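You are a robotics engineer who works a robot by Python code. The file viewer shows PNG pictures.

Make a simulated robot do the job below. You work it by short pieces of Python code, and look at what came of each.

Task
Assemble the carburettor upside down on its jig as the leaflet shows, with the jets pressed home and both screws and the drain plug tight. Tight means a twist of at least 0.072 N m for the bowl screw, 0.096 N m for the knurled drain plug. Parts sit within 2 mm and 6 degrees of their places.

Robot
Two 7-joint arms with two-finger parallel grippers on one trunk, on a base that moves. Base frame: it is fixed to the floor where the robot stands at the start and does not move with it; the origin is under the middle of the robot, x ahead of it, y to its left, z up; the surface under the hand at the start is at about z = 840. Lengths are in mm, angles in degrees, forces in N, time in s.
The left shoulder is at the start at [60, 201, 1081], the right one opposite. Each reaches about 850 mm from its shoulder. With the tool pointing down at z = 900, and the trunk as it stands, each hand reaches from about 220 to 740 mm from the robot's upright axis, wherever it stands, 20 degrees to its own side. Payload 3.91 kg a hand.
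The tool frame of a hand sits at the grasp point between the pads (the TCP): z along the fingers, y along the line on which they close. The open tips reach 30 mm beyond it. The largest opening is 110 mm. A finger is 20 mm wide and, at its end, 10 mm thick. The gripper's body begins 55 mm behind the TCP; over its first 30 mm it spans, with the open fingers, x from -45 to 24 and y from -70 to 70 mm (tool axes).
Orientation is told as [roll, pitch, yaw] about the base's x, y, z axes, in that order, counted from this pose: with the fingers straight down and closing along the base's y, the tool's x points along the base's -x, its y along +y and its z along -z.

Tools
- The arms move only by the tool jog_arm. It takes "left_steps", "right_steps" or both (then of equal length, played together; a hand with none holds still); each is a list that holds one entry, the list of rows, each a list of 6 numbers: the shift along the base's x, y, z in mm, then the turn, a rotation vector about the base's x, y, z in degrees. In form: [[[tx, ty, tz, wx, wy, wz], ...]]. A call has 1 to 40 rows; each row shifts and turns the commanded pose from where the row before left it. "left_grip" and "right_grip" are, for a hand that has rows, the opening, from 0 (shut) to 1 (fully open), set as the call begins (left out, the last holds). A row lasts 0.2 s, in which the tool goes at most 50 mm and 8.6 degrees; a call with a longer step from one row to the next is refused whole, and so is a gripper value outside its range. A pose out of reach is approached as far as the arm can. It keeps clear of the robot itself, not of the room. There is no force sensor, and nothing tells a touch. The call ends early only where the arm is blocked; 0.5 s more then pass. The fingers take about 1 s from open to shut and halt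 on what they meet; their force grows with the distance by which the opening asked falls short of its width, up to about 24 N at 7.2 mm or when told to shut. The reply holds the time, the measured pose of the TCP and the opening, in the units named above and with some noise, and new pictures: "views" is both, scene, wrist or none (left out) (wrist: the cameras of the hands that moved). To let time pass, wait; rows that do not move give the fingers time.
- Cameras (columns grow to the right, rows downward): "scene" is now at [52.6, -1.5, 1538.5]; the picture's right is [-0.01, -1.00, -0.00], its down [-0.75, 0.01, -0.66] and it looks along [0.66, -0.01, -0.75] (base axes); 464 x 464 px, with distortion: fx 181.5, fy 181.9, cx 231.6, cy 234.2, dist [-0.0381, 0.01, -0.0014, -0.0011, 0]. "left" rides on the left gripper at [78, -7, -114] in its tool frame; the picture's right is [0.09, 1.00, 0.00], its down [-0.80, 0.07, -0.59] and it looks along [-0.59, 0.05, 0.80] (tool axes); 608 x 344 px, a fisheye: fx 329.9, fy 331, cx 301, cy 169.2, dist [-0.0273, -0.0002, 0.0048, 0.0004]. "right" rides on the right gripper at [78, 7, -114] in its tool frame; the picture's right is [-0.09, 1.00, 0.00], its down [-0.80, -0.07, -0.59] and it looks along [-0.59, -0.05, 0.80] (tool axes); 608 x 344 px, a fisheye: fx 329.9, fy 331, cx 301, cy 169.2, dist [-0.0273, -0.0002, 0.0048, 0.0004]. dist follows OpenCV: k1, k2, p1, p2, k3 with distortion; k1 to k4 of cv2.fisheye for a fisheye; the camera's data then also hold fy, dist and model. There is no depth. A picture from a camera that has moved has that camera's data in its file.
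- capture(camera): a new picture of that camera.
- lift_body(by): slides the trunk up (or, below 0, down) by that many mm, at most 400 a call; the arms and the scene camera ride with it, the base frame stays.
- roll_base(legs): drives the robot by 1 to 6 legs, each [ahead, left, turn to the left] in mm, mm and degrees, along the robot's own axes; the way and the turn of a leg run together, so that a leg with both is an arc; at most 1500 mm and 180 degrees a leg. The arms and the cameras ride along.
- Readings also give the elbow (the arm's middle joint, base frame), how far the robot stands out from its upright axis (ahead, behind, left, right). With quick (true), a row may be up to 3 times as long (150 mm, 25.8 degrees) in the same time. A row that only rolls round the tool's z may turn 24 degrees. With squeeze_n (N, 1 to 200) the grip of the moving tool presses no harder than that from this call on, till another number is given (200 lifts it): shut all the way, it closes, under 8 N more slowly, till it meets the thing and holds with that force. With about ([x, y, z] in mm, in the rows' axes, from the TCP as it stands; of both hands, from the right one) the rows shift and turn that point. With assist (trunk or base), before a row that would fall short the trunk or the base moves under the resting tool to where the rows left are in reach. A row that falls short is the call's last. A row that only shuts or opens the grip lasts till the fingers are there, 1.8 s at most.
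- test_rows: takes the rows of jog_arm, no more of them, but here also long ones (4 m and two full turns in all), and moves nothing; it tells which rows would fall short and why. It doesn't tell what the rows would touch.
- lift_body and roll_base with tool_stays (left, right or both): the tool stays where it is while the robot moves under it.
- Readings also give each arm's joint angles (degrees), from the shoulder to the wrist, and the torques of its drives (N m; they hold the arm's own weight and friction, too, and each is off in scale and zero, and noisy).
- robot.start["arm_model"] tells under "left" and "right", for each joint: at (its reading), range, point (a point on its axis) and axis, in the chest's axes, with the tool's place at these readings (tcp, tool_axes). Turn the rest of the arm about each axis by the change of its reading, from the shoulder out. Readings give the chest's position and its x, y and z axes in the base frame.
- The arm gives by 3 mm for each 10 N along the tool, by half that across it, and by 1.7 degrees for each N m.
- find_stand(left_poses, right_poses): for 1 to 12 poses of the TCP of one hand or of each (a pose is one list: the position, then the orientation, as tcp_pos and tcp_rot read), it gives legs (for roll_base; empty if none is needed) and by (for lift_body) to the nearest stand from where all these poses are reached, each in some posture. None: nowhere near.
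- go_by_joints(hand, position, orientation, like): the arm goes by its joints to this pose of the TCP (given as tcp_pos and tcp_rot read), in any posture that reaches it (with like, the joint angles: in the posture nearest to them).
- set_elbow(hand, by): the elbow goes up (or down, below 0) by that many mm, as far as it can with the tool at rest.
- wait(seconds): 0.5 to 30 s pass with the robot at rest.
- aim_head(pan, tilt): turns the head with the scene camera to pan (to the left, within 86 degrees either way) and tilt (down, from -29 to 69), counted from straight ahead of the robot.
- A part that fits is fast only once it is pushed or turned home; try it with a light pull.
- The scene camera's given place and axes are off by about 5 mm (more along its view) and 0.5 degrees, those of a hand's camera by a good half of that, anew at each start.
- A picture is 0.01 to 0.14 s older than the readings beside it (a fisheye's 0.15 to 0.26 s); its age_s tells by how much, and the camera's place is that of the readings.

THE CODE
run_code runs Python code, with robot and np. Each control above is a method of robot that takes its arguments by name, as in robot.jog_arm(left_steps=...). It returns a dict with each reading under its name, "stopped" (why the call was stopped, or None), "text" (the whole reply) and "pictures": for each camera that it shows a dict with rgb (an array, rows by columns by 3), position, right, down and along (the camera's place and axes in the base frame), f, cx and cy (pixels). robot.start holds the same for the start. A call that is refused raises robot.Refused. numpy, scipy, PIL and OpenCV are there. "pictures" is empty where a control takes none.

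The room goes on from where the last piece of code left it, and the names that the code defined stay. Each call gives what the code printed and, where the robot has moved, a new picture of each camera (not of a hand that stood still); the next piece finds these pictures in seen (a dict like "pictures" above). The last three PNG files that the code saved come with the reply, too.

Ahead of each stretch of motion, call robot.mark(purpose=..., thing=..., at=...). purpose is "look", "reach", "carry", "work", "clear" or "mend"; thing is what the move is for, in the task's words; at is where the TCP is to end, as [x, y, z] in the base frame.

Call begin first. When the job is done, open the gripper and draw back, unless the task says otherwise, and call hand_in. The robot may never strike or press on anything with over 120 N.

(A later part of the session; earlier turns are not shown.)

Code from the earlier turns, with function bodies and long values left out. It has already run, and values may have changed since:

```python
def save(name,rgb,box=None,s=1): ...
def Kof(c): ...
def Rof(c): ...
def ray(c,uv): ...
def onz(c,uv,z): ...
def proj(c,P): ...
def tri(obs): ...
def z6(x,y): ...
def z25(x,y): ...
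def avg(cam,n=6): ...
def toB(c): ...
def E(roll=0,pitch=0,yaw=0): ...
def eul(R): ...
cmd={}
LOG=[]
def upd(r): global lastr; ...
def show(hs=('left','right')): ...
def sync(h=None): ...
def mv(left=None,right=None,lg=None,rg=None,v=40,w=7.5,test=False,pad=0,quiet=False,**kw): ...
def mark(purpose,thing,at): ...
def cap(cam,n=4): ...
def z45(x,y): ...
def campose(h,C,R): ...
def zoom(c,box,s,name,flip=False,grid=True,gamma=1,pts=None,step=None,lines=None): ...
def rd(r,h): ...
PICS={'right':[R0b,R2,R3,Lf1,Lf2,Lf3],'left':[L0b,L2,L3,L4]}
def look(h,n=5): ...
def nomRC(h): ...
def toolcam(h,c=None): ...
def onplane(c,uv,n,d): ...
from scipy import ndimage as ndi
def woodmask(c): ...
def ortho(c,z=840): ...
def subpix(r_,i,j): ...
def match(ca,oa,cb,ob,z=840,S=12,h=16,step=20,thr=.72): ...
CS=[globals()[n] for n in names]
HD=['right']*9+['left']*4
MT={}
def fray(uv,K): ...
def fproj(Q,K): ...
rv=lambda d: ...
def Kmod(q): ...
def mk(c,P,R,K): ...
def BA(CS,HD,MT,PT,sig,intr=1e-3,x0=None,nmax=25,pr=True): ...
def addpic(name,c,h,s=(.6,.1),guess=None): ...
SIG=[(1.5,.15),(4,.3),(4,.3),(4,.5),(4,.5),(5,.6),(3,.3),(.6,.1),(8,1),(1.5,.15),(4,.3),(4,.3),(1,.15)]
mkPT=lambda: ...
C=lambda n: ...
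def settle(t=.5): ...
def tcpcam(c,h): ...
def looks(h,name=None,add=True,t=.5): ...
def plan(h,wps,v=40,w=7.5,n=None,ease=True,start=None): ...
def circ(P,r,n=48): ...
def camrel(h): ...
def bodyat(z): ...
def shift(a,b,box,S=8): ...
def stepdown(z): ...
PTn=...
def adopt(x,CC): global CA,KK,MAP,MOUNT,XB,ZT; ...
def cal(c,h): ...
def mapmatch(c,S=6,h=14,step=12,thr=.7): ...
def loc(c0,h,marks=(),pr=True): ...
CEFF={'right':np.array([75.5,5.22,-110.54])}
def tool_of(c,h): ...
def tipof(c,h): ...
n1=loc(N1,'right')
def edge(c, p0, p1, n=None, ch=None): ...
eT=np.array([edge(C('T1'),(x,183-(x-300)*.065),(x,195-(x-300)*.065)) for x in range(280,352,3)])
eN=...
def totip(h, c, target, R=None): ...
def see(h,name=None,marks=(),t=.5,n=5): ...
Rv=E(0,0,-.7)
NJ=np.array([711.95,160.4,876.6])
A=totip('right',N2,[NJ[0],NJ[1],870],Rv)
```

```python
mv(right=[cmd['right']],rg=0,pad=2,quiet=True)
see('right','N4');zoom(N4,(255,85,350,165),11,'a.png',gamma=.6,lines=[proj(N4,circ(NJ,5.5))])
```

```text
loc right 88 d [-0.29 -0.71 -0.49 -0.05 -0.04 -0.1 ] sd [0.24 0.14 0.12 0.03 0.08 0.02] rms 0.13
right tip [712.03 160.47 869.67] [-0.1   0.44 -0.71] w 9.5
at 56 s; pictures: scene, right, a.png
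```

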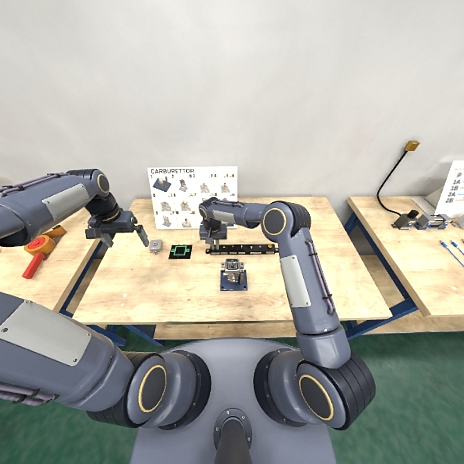

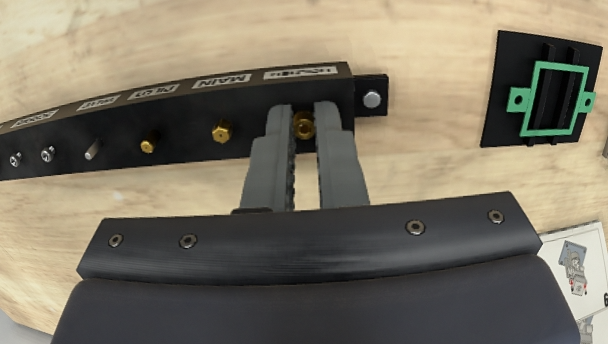

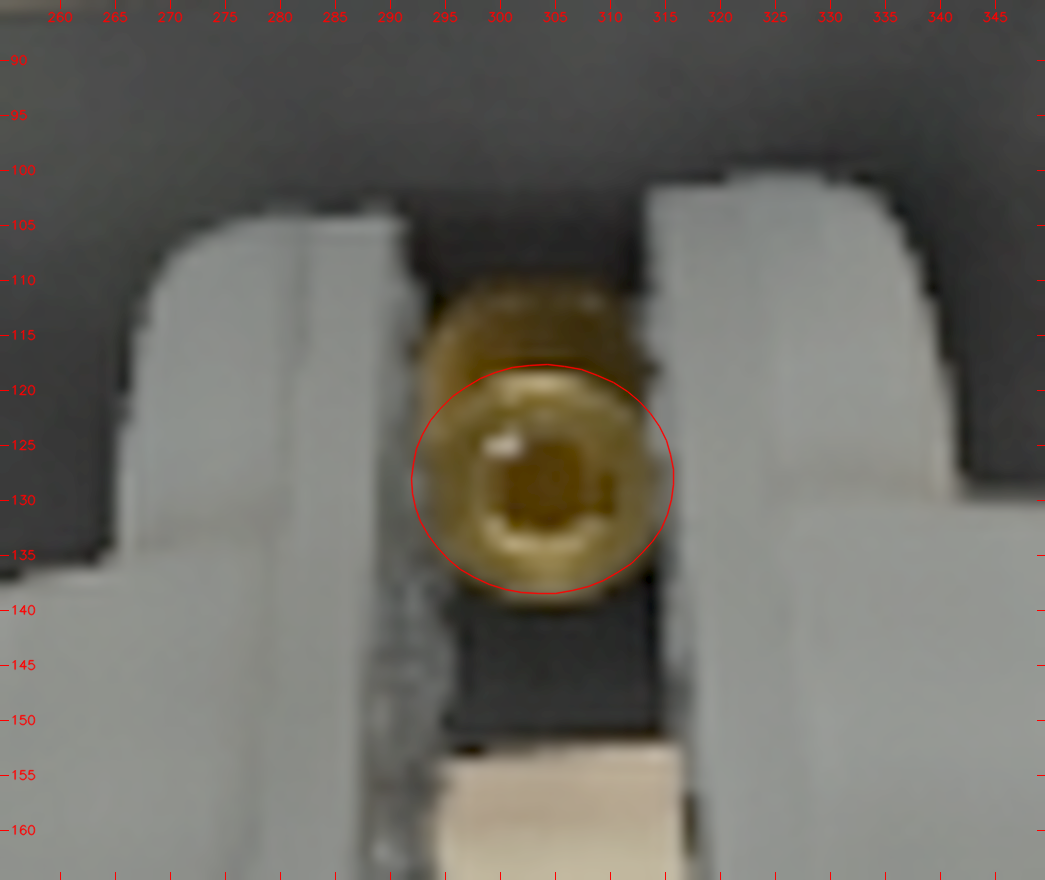

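```python
def inhand(c,h,P,Rw=np.eye(3)):
    Pt,Rt=tool_of(c,h);return Rt.T@(np.array(P)-Pt),Rt.T@Rw
def topart(h,c,ih,target,Rw=np.eye(3)):
    R=Rw@ih[1].T;Pt,Rt=tool_of(c,h);Pc,Rc=c['cmd']
    return (Pc+(np.array(target,float)-R@ih[0])-Pt,R@Rt.T@Rc)
def partof(c,h,ih):
    Pt,Rt=tool_of(c,h);return Pt+Rt@ih[0],Rt@ih[1]
IH=inhand(N4,'right',NJ+[.15,0,0]);print(IH[0])
CB0=onz(C('T1'),(297.6,70.5),972.3);print(CB0)
P0,R0c=cmd['right']
A=topart('right',N4,IH,CB0+[0,0,9+28])
mark('carry','jet holder',A[0]-[0,0,28])
mv(right=[(P0+[0,0,26],R0c)],v=8,quiet=True)
LO=(np.array([546,179,1024.]),E(0,-56,-80))
pr_=[(P0+[-35,-20,95],R0c),(A[0]+[40,18,10],A[1]),A]
pl_=[([575,340,1065],E(0,-22,-32)),LO]
mv(right=pr_,left=pl_,test=True)
mv(right=pr_,left=pl_,lg=80,v=30,w=7)
see('right','N5');see('left','M5',t=0)
zoom(N5,(235,60,375,170),8,'a.png',gamma=.7);zoom(M5,(220,0,400,150),6.5,'b.png',gamma=.8)
```

```text
[-0.02 -0.08 23.07]
[561.32  87.14 972.3 ]
every row is in reach
t 61.1 stopped None base [175.2, 62.5, -12.5] chest [173.4, 63.8, 1081.2]
left [ 544.65  177.96 1026.5 ] [ -0.5 -56.3 -79.5] w 79.9 | err [-1.35 -1.04  2.5 ] [-0.34  0.22  0.08]
   q [7.3, 17.8, 1.8, 124.5, 54.5, 45.5, -128.6] tau [-2.55, -7.09, 2.77, -3.87, 0.68, 0.51, 0.02]
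right [ 561.92   86.06 1029.  ] [ 0.   0.6 -0.7] w 9.5 | err [-1.01  0.59 -0.94] [ 0.01  0.19 -0.06]
   q [-22.0, 34.2, 17.1, 97.9, -27.8, 65.3, 52.7] tau [-5.53, -10.62, 3.19, -4.7, 0.15, 0.1, 0.01]
loc right 727 d [ 1.31 -1.08  0.39  0.04  0.06  0.14] sd [0.07 0.05 0.03 0.   0.01 0.  ] rms 0.12
right tip [ 562.38   87.66 1001.88] [-0.04  0.49 -0.63] w 9.5
loc left 34 d [ 1.83 -1.92 -0.62  0.05 -0.05  0.16] sd [0.55 0.34 0.39 0.06 0.04 0.06] rms 0.19
at 62 s; pictures: scene, right, left, a.png, b.png
```

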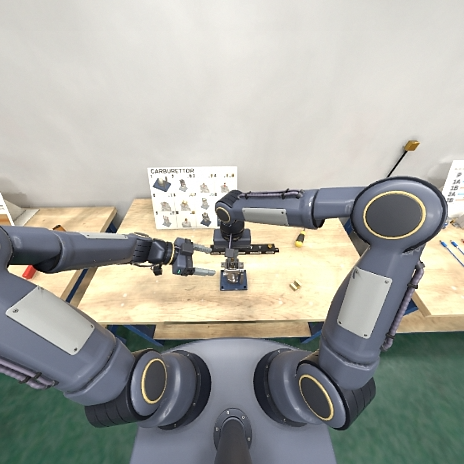

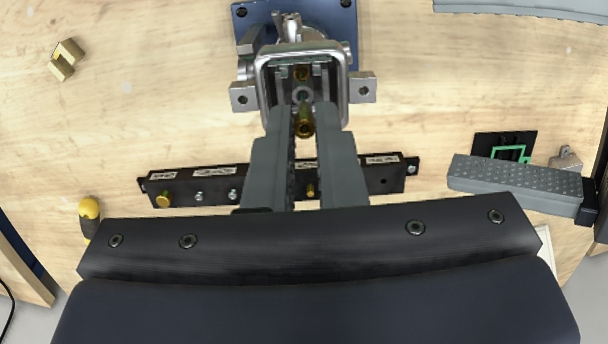

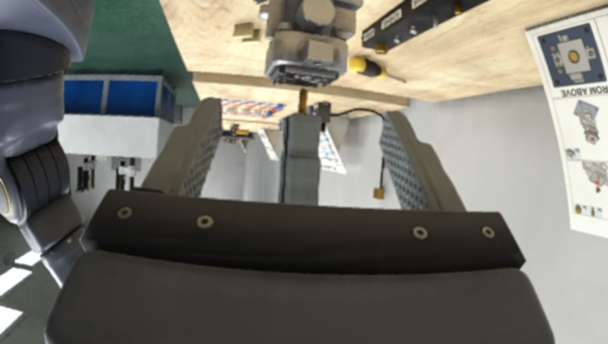

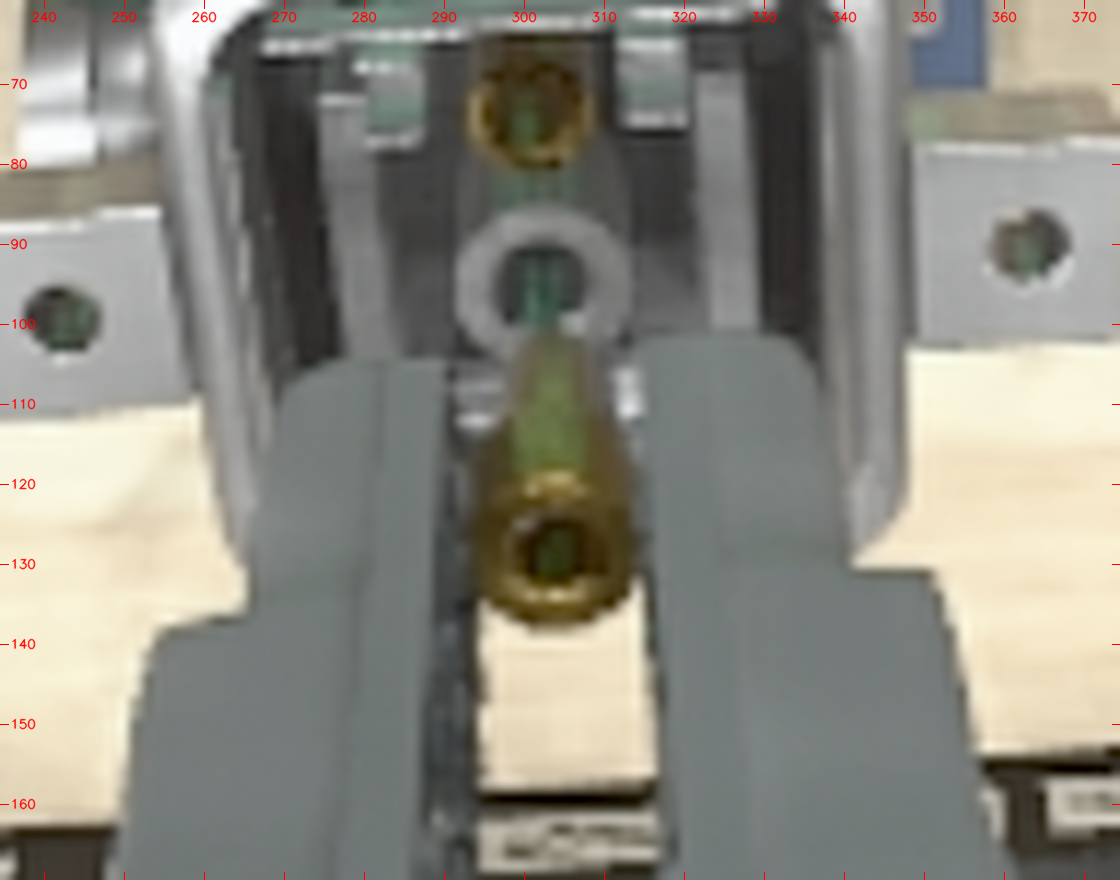

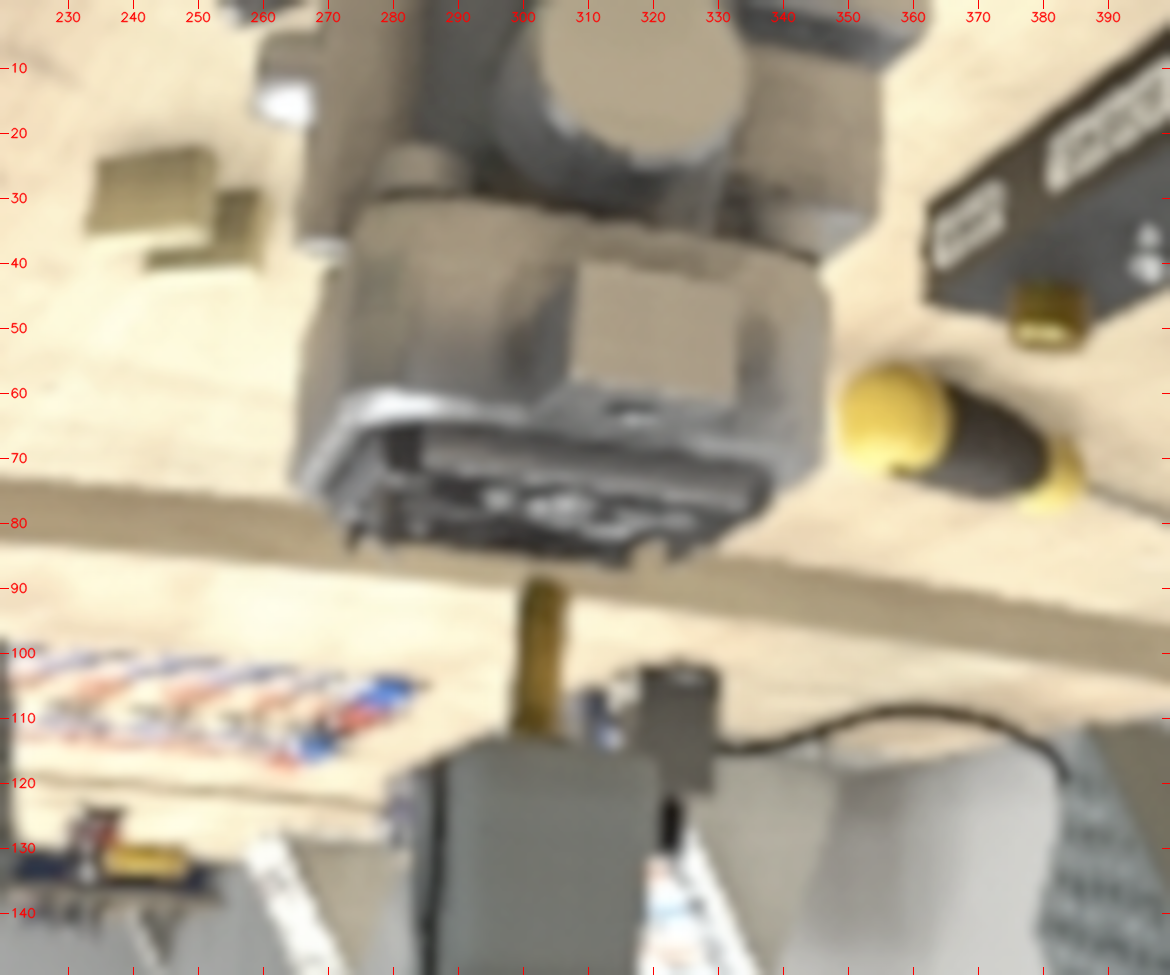

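```python
def raw(c):
    return [q for q in PICS[c['hand']] if q['rgb'] is c['rgb']][0]
addpic('N5',raw(N5),'right');addpic('M5',raw(M5),'left');addpic('N2',raw(N2),'right')
BF=dict(earL=dict(T1=(362.2,65),N5=(363,90),M5=(316.7,62.8)),earR=dict(T1=(233.9,75.8),N5=(242.3,99.4)),centre=dict(T1=(297.6,70.5),N5=(302.2,95.3),M5=(305.5,77.3)),
 pilot=dict(T1=(299.8,93.9),M5=(321.5,79)),seat=dict(T1=(296,48.3),N5=(300.8,73.5)),c1=dict(T1=(375.3,50.5),M5=(307.5,58.3)),c2=dict(T1=(375.7,78.3),M5=(333,60.5)))
PTn+=list(BF.values())
x2,CB=BA(CS,HD,MT,mkPT(),SIG,x0=XB,intr=1);adopt(x2,CB)
BX={}
for k,d in BF.items():
    q=tri([(C(n_),v) for n_,v in d.items()]);BX[k]=q[0];print(k,q)
print(partof(C('N5'),'right',IH))
zoom(M5,(280,55,340,125),16,'b.png',gamma=.8);zoom(N5,(280,80,325,140),18,'a.png',gamma=.7)
```

```text
N5 matches 1613
M5 matches 46
N2 matches 191
it 5 cost 1045.086899840993 46.587236498420225 rms 0.1965789286387593
mount R [-0.35  2.    2.29  0.02  0.31  0.21] [0.6  0.9  0.58 0.05 0.08 0.04]
mount L [-2.31  1.94 -0.62 -0.21  0.3   0.4 ] [0.66 1.06 0.76 0.08 0.1  0.06]
intr [ 0.52  2.03 -0.5  -0.26  0.04  0.3   1.9  -0.11 -0.12 -0.05] [0.08 0.29 0.17 0.04 0.06 0.12 0.38 0.25 0.06 0.06]
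z 841.6550577933752 0.9840772085797297
earL (array([561.44, 121.93, 971.15]), [[0.0, 0.0], [-0.0, -0.1], [0.1, 0.0]])
earR (array([560.4 ,  53.41, 971.02]), [[0.0, -0.0], [-0.0, 0.0]])
centre (array([561.79,  87.74, 972.69]), [[0.2, 1.1], [0.3, 1.0], [-1.5, -0.7]])
pilot (array([574.79,  87.48, 972.71]), [[0.1, 0.2], [-0.1, -0.1]])
seat (array([551.59,  87.82, 963.11]), [[0.0, -0.0], [-0.0, 0.0]])
c1 (array([553.65, 129.17, 971.23]), [[0.0, 0.1], [-0.1, -0.0]])
c2 (array([569.63, 129.31, 970.39]), [[-0.1, -0.4], [0.3, 0.2]])
(array([ 562.57,   88.34, 1008.66]), array([[ 1., -0.,  0.],
       [ 0.,  1., -0.],
       [-0.,  0.,  1.]]))
at 62 s; pictures: b.png, a.png
```

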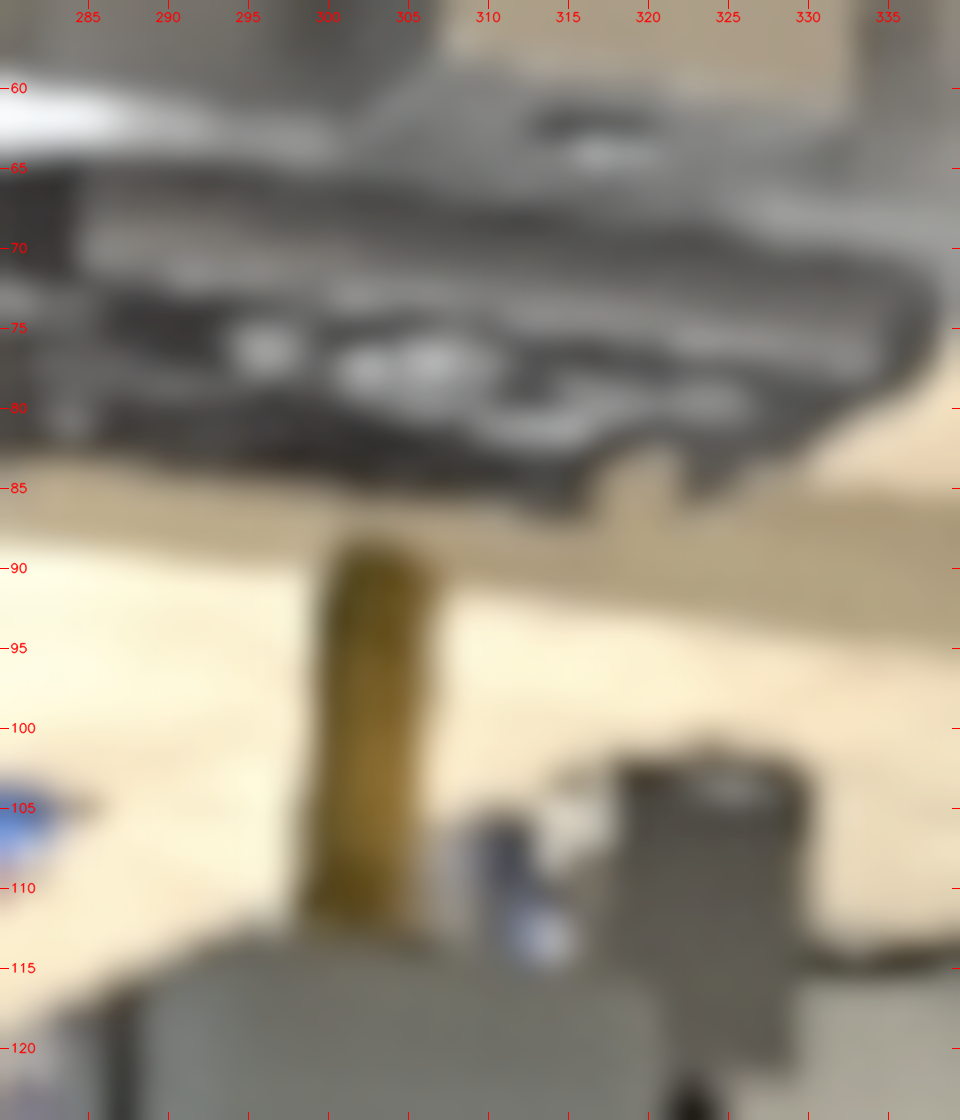

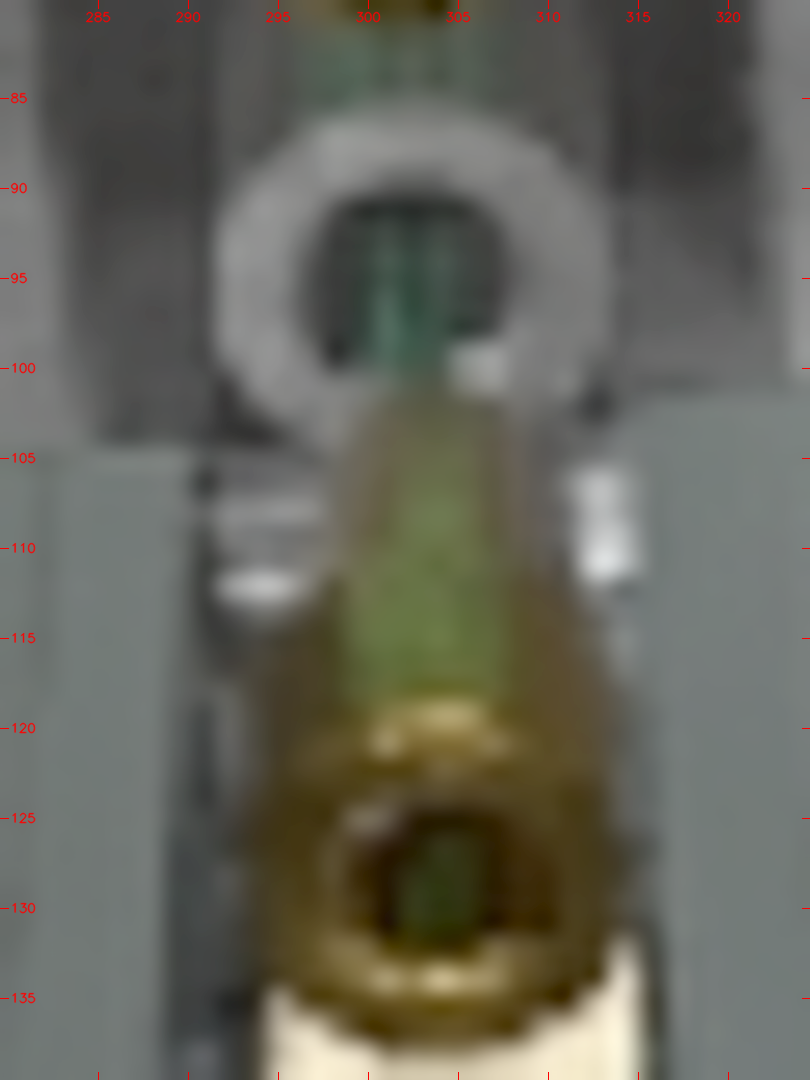

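```python
del BF['centre']['M5']
print(onz(C('T1'),(297.6,70.5),972.7),onz(C('N5'),(302.3,95.3),972.7))
def ridge(c,rows,c0,hw=7,ch=(0,0,1)):
    out=[]
    for r_ in rows:
        a=edge(c,(c0-hw,r_),(c0,r_),ch=ch);b=edge(c,(c0,r_),(c0+hw,r_),ch=ch);out.append([(a[0]+b[0])/2,r_,b[0]-a[0]])
    return np.array(out)
q=ridge(M5,range(92,105,2),302.6);print(q)
print(onplane(C('M5'),q[:,:2],(0,1,0),88.3))
print(onplane(C('M5'),[(303.3,88.6),(302,112.8)],(0,1,0),88.3),onplane(C('M5'),[(297,112.4)],(0,1,0),88.3+15))
Pp,Rp=partof(C('N5'),'right',IH)
zoom(N5,(280,80,325,140),18,'a.png',gamma=.7,lines=[proj(C('N5'),circ(Pp,5.5)),proj(C('N5'),circ(Pp-Rp[:,2]*27,2.6)),proj(C('N5'),circ([561.1,87.75,972.7],3.3))])
```

```text
[561.14  87.71 972.7 ] [561.16  87.69 972.7 ]
[[303.11  92.     7.79]
 [302.97  94.     7.59]
 [302.9   96.     7.73]
 [302.81  98.     7.56]
 [302.52 100.     7.01]
 [302.45 102.     7.  ]
 [302.18 104.     7.25]]
[[561.84  88.3  984.11]
 [561.84  88.3  985.56]
 [561.89  88.3  987.  ]
 [561.93  88.3  988.44]
 [561.83  88.3  989.89]
 [561.88  88.3  991.32]
 [561.79  88.3  992.76]]
[[561.8   88.3  981.64]
 [562.12  88.3  999.  ]] [ 555.33  103.3  1000.95]
at 62 s; pictures: a.png
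```

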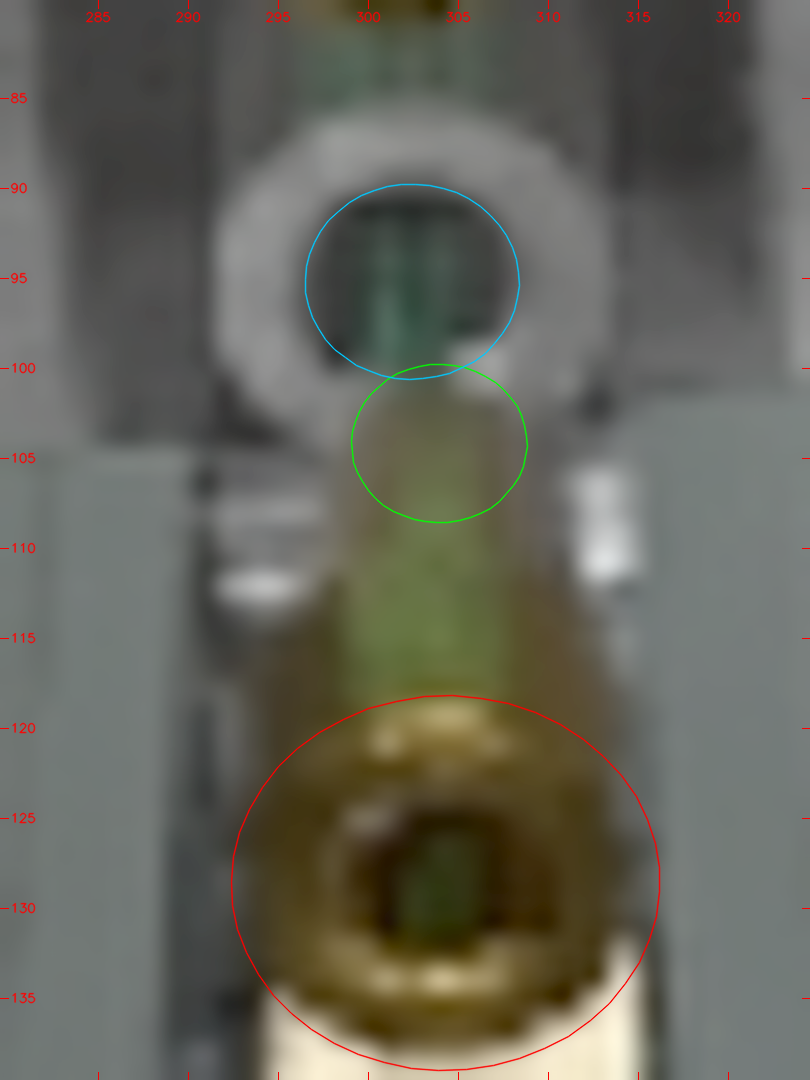

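```python
x2,CB=BA(CS,HD,MT,mkPT(),SIG,x0=XB,intr=1,pr=False);adopt(x2,CB)
for k,d in BF.items():
    q=tri([(C(n_),v) for n_,v in d.items()]);BX[k]=q[0];print(k,q)
BX['centre']=onz(C('N5'),(302.3,95.3),972.7);print(BX['centre'])
print(onplane(C('M5'),ridge(M5,range(92,100,2),302.6)[:,:2],(0,1,0),88.1))
def nudge(d,h='right',v=4,R=None,**kw):
    P,R0_=cmd[h];return mv(**{h:[(P+np.array(d,float),R0_ if R is None else R)]},v=v,quiet=True,**kw)
def sideview(ref='M5',box=(300,25,348,66),n=5):
    c=look('left',n);r0=C(ref);s=shift(r0,c,box)
    # same pose as the reference, shifted so that the body matches
    X=BX['earL'];d=np.linalg.norm(X-r0['position']);R=Rof(r0)
    c=mk(c,r0['position']-R@np.array([s[0],s[1],0])*d/331,R,KK['left']);print('side shift',s);return c
nudge([-.9,-.4,-7])
see('right','N6');M6=sideview()
print(partof(N6,'right',IH)[0],onz(N6,(0,0),0)[:0])
zoom(N6,(280,80,325,140),14,'a.png',gamma=.7,lines=[proj(N6,circ(BX['centre'],3.3)),proj(N6,circ(BX['centre'],6))])
zoom(M6,(280,55,340,115),14,'b.png',gamma=.8,lines=[proj(M6,circ(BX['centre'],3.3)),proj(M6,[BX['centre'],BX['centre']+[0,0,25]])])
q=ridge(M6,range(90,99,2),302.3);print(onplane(M6,q[:,:2],(0,1,0),87.7))
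```

```text
earL (array([561.42, 121.93, 971.03]), [[0.0, 0.1], [-0.0, -0.0], [-0.1, -0.0]])
earR (array([560.38,  53.34, 970.78]), [[0.0, -0.0], [-0.0, 0.0]])
centre (array([561.04,  87.64, 972.68]), [[-0.1, 0.0], [0.1, -0.0]])
pilot (array([574.8 ,  87.45, 972.6 ]), [[0.1, 0.3], [-0.2, -0.1]])
seat (array([551.56,  87.78, 962.87]), [[0.0, -0.0], [-0.0, 0.0]])
c1 (array([553.66, 129.16, 971.12]), [[0.0, 0.2], [-0.2, -0.1]])
c2 (array([569.63, 129.32, 970.28]), [[-0.1, -0.3], [0.2, 0.1]])
[561.04  87.66 972.7 ]
[[561.95  88.1  983.99]
 [561.95  88.1  985.44]
 [562.    88.1  986.88]
 [562.05  88.1  988.32]]
loc right 710 d [ 0.48 -0.29 -0.08  0.02 -0.12  0.1 ] sd [0.07 0.05 0.03 0.   0.01 0.  ] rms 0.11
right tip [561.04  87.92 994.66] [-0.02  0.47 -0.64] w 9.5
side shift [0.04 0.05 1.  ]
[ 561.11   87.84 1001.59] []
[[560.51  87.7  982.6 ]
 [560.5   87.7  984.06]
 [560.56  87.7  985.5 ]
 [560.46  87.7  986.96]
 [560.45  87.7  988.41]]
at 63 s; pictures: scene, right, a.png, b.png
```

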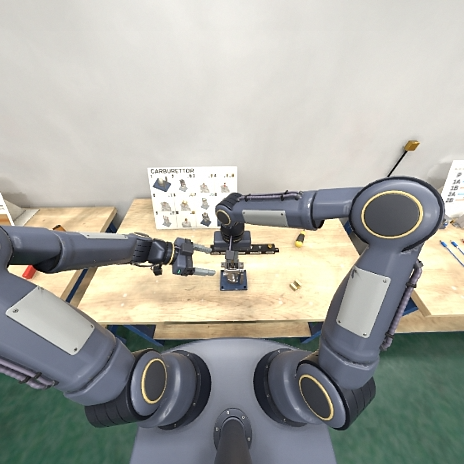

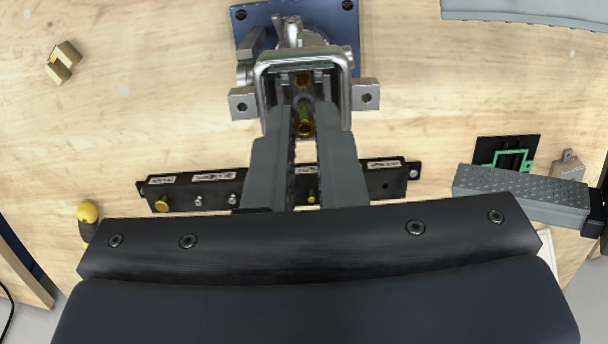

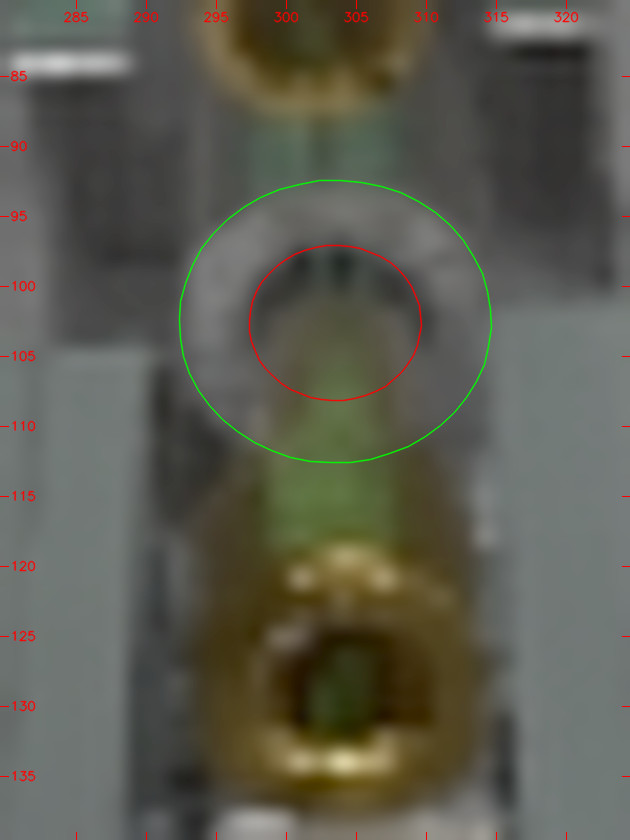

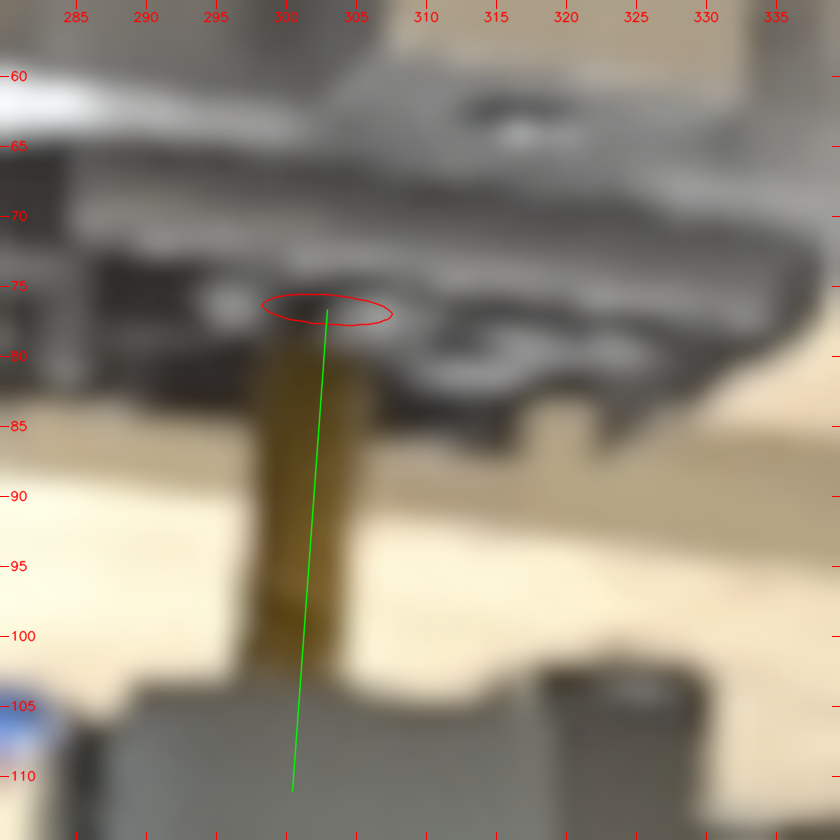

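```python
def status(ref,box,ih=None,h='right',t=.3):
    c=loc(look(h,3) if not t else (settle(t),look(h,3))[1],h,pr=False)
    P,R=tool_of(c,h)
    print('tip',tipof(c,h),eul(R),'cmd-true',cmd[h][0]-P,'slip',shift(ref,c,box),'w',c['w'],'tau',lastr[h+'_joint torques'])
    return c
mark('work','jet holder',cmd['right'][0]-[0,0,20])
hb=(296,118,312,138)
print('cmd-true',cmd['right'][0]-tool_of(N6,'right')[0])
nudge([.25,0,-6],v=3);c=status(N6,hb)
nudge([0,0,-8],v=4);c=status(N6,hb)
```

```text
cmd-true [ 0.74 -2.86 -1.71]
Traceback (most recent call last):
  File "code52", line 10, in <module>
    nudge([.25,0,-6],v=3);c=status(N6,hb)
                            ~~~~~~^^^^^^^
  File "code52", line 3, in status
    c=loc(look(h,3) if not t else (settle(t),look(h,3))[1],h,pr=False)
                                   ~~~~~~^^^
  File "code30", line 3, in settle
    r=robot.wait(seconds=t);upd(r)
Refused: 0.3 is not a number from 0.5 to 30
at 64 s; pictures: scene, right
```

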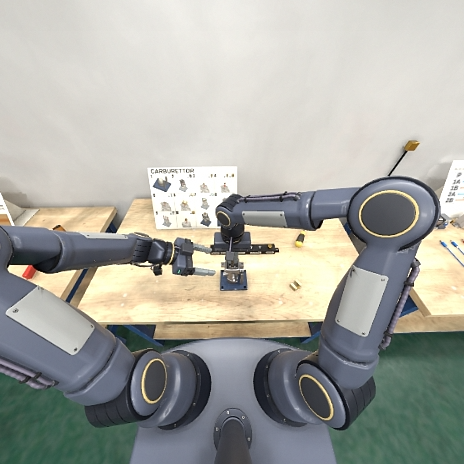

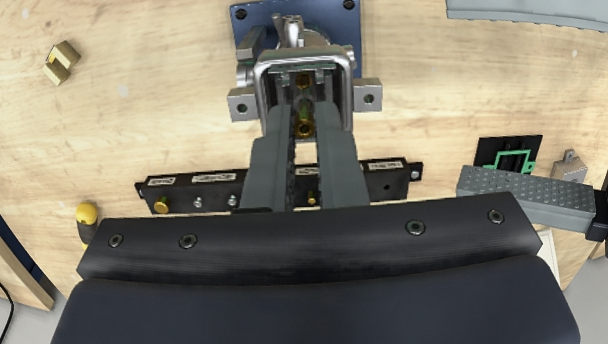

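```python
def status(ref,box,h='right',t=.5):
    if t: settle(t)
    c=loc(look(h,3),h,pr=False)
    P,R=tool_of(c,h)
    print('tip',tipof(c,h),eul(R),'cmd-true',cmd[h][0]-P,'slip',shift(ref,c,box),'w',c['w'],'tau',lastr[h+'_joint torques'])
    return c
c=status(N6,hb);M7=sideview()
zoom(c,(280,80,325,140),14,'a.png',gamma=.7,lines=[proj(c,circ(BX['centre'],3.3)),proj(c,circ(BX['centre'],6))])
zoom(M7,(280,55,340,115),14,'b.png',gamma=.8,lines=[proj(M7,circ(BX['centre'],3.3)),proj(M7,[BX['centre'],BX['centre']+[0,0,25]])])
for l in LOG[-4:]:print(l['t'],l['right_joint torques'],l['right_tcp_pos'])
```

```text
tip [562.01  87.63 988.94] [-0.02  0.5  -0.65] cmd-true [ 0.   -2.57 -2.  ] slip [-0.12  0.06  0.95] w 9.5 tau [-5.18, -10.97, 3.27, -4.42, 0.04, -0.06, 0.03]
side shift [0.89 0.46 0.99]
62.5 [-5.37, -11.58, 3.3, -4.37, 0.15, 0.03, 0.02] [567.0, -28.3, 1022.3]
63.0 [-5.35, -11.22, 3.58, -4.38, 0.16, 0.03, 0.0] [566.9, -28.3, 1022.6]
63.9 [-4.89, -10.96, 3.08, -4.89, 0.05, -0.03, 0.01] [568.7, -27.0, 1016.6]
64.4 [-5.18, -10.97, 3.27, -4.42, 0.04, -0.06, 0.03] [568.8, -27.1, 1016.6]
at 64 s; pictures: scene, a.png, b.png
```

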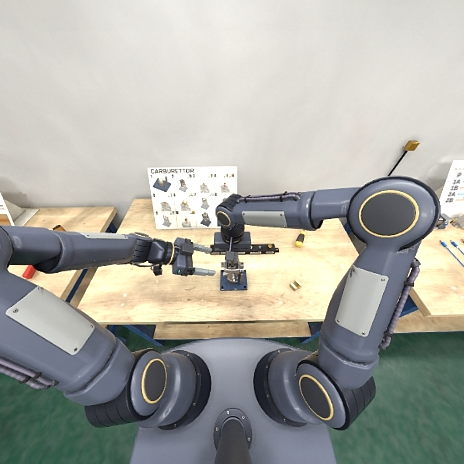

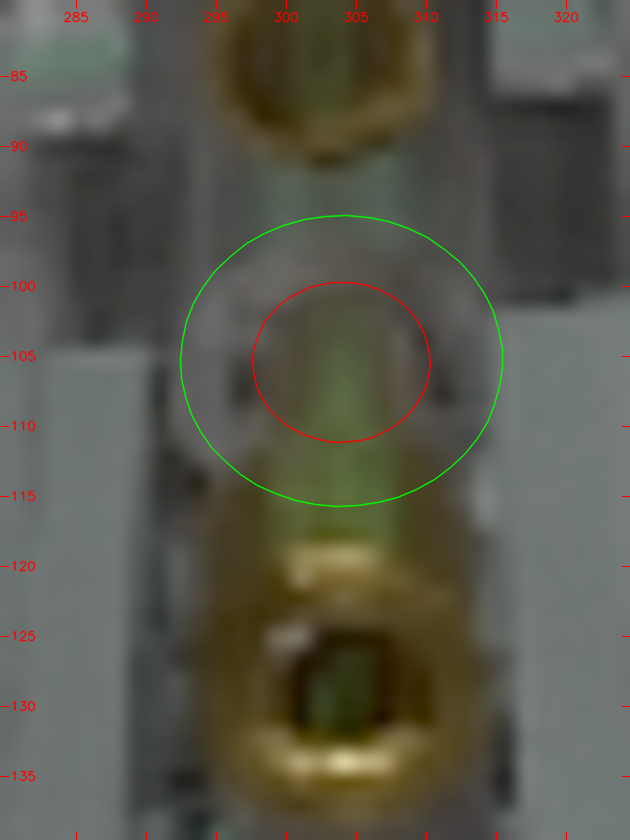

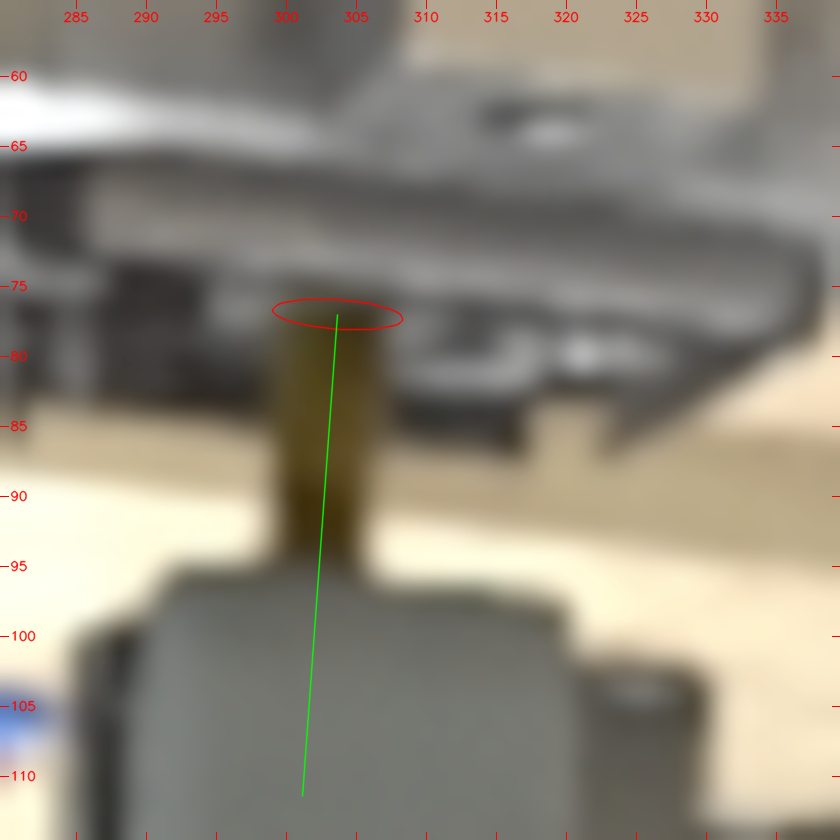

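```python
nudge([-.4,0,-9],v=4);c=status(N6,hb)
nudge([0,0,-5],v=2.5);c=status(N6,hb)
```

```text
tip [561.39  87.76 980.94] [ 0.04  0.41 -0.59] cmd-true [ 0.28 -2.67 -3.  ] slip [-0.06  0.04  0.95] w 9.5 tau [-4.61, -9.59, 2.64, -3.38, 0.09, 0.08, 0.04]
tip [561.37  87.79 979.01] [ 0.03  0.37 -0.59] cmd-true [ 0.32 -2.71 -6.06] slip [0.1  0.09 0.95] w 9.5 tau [-3.97, -7.48, 2.24, -2.13, 0.03, -0.15, 0.01]
at 67 s; pictures: scene, right
```

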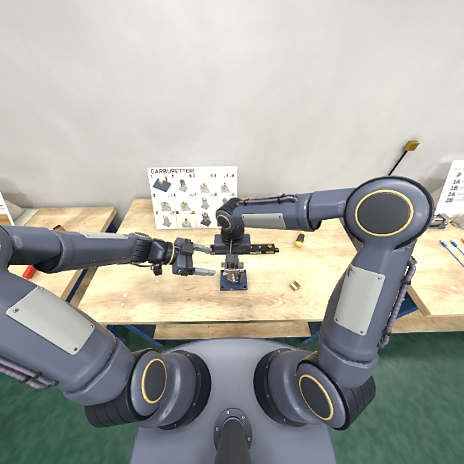

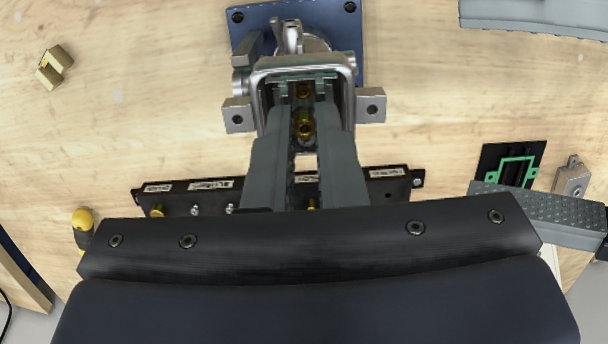

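```python
M8=sideview()
Pt,Rt=tool_of(c,'right')
def fing(Pt,Rt,w,s,z=30):
    return Pt+np.array([[10,s*w/2,z],[10,s*(w/2+11),z],[-10,s*(w/2+11),z],[-10,s*w/2,z],[10,s*w/2,z]])@Rt.T
zoom(M8,(265,55,345,110),14,'b.png',gamma=.7,lines=[proj(M8,fing(Pt,Rt,9.5,1))])
zoom(c,(255,60,355,145),11,'a.png',gamma=.7)
print(tri([(C('T1'),(312,47)),(C('N5'),(316.5,74.7))]),tri([(C('T1'),(278.5,49.6)),(C('N5'),(283.5,77.3))]))
for z in (976,978,980,982):print(onz(C('T1'),(312,47),z),onz(C('T1'),(278.5,49.6),z),proj(C('M5'),[onz(C('T1'),(312,47),z),onz(C('T1'),(278.5,49.6),z)]).ravel())
```

```text
side shift [0.4  0.04 0.99]
(array([546.44,  96.31, 981.47]), [[0.2, -0.0], [-0.2, 0.0]]) (array([545.82,  79.84, 982.24]), [[-0.7, 0.1], [0.6, -0.1]])
[547.98  96.26 976.  ] [547.55  79.57 976.  ] [286.75  76.45 281.89  81.16]
[547.42  96.24 978.  ] [546.99  79.76 978.  ] [285.69  79.2  280.95  83.69]
[546.85  96.22 980.  ] [546.43  79.95 980.  ] [284.64  81.97 280.02  86.24]
[546.29  96.21 982.  ] [545.88  80.14 982.  ] [283.58  84.75 279.08  88.8 ]
at 67 s; pictures: b.png, a.png
```

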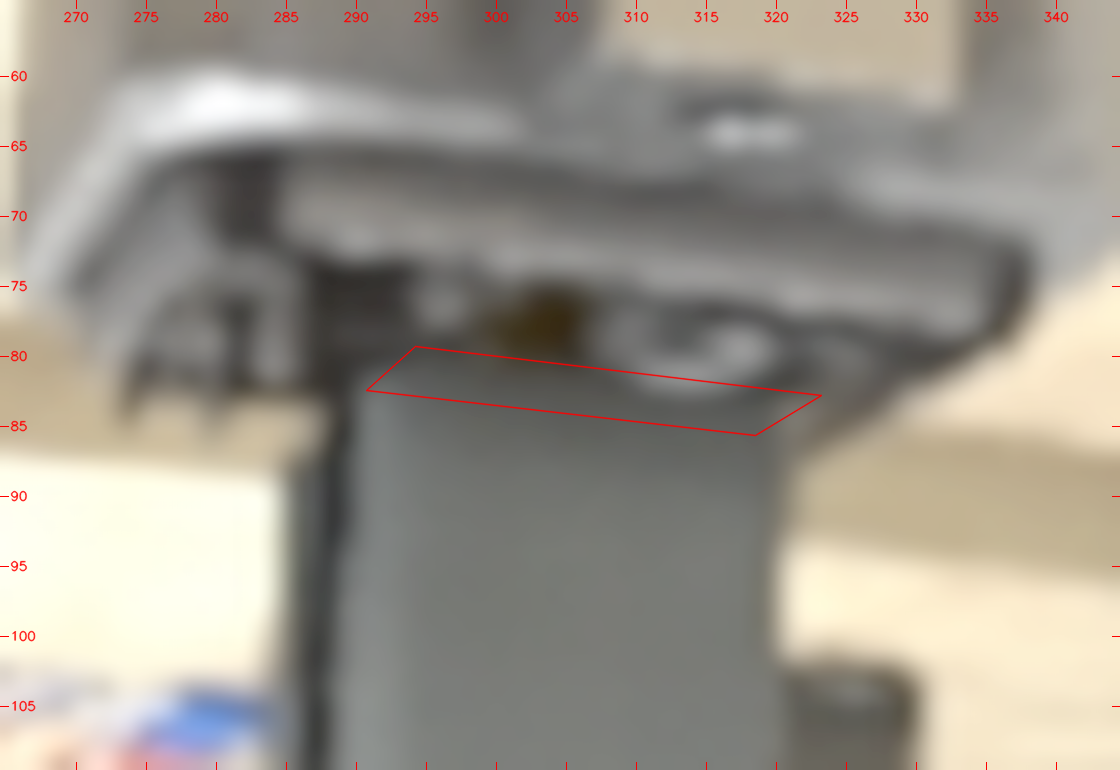

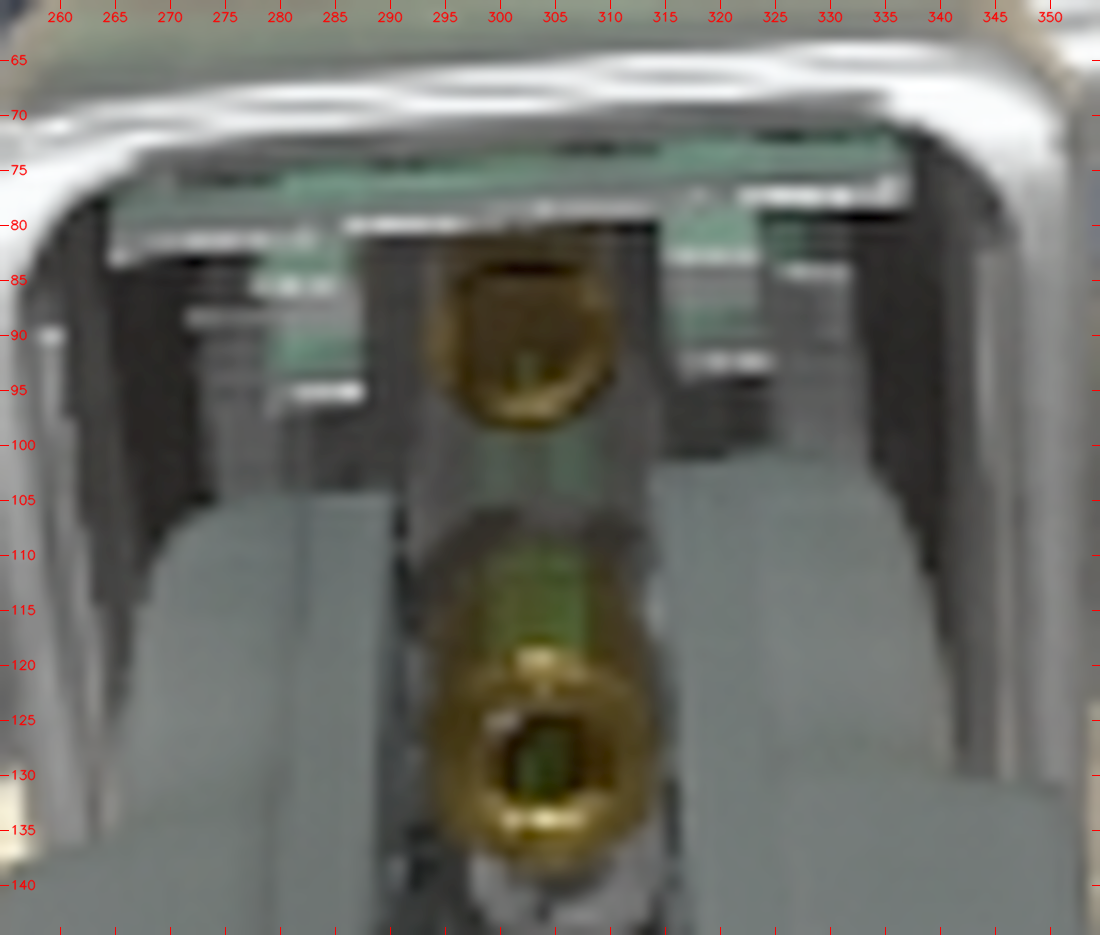

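```python
nudge([0,0,-3],v=2);c=status(N6,hb)
nudge([0,0,-3],v=2);c=status(N6,hb)
```

```text
tip [561.37  87.89 975.06] [-0.04  0.24 -0.63] cmd-true [ 0.39 -2.84 -5.11] slip [0.05 0.08 0.95] w 9.5 tau [-4.97, -8.24, 3.01, -2.8, 0.34, -0.41, 0.02]
tip [561.4   87.94 974.89] [ 0.    0.17 -0.63] cmd-true [ 0.39 -2.88 -7.95] slip [0.16 0.17 0.89] w 9.5 tau [-4.21, -6.07, 2.48, -1.77, 0.32, -0.62, 0.03]
at 69 s; pictures: scene, right
```

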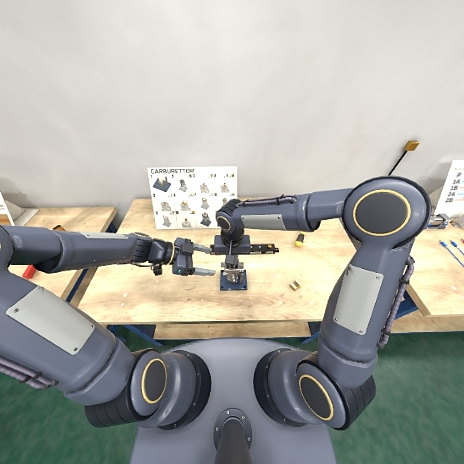

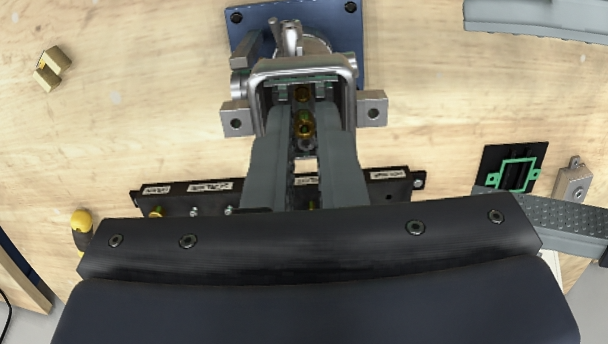

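```python
print('pilot',tri([(C('T1'),(307.1,182.4)),(C('N1'),(168.7,124.7))]))
mark('clear','jet holder',cmd['right'][0]+[0,0,30])
nudge([0,0,5.5],v=6)
mv(right=[cmd['right']],rg=15.5,quiet=True)
PJ=np.array([711.5,80.4,879.3])
A=totip('right',N3,[PJ[0]+3,PJ[1],PJ[2]+5],Rv)
mark('reach','pilot jet',A[0]-[0,0,12])
P0,R0c=cmd['right']
mv(right=[(P0+[0,0,22],R0c),(P0+[70,-3,20],R0c),(A[0]+[-10,0,45],A[1]),A],v=32,quiet=True)
see('right','P1');M9=sideview()
zoom(P1,(265,80,345,150),12,'a.png',gamma=.6,lines=[proj(P1,circ(PJ,3.5))]);zoom(M9,(265,55,345,110),14,'b.png',gamma=.7,lines=[proj(M9,circ(BX['centre']+[0,0,9],5.5))])
```

```text
pilot (array([710.98,  80.6 , 879.39]), [[0.0, -0.0], [-0.0, 0.0]])
loc right 132 d [-0.33  0.22 -0.4  -0.09 -0.02 -0.04] sd [0.13 0.1  0.08 0.01 0.04 0.01] rms 0.13
right tip [714.07  81.75 882.37] [-0.05 -0.21 -0.64] w 15.2
side shift [0.32 0.03 0.94]
at 74 s; pictures: scene, right, a.png, b.png
```

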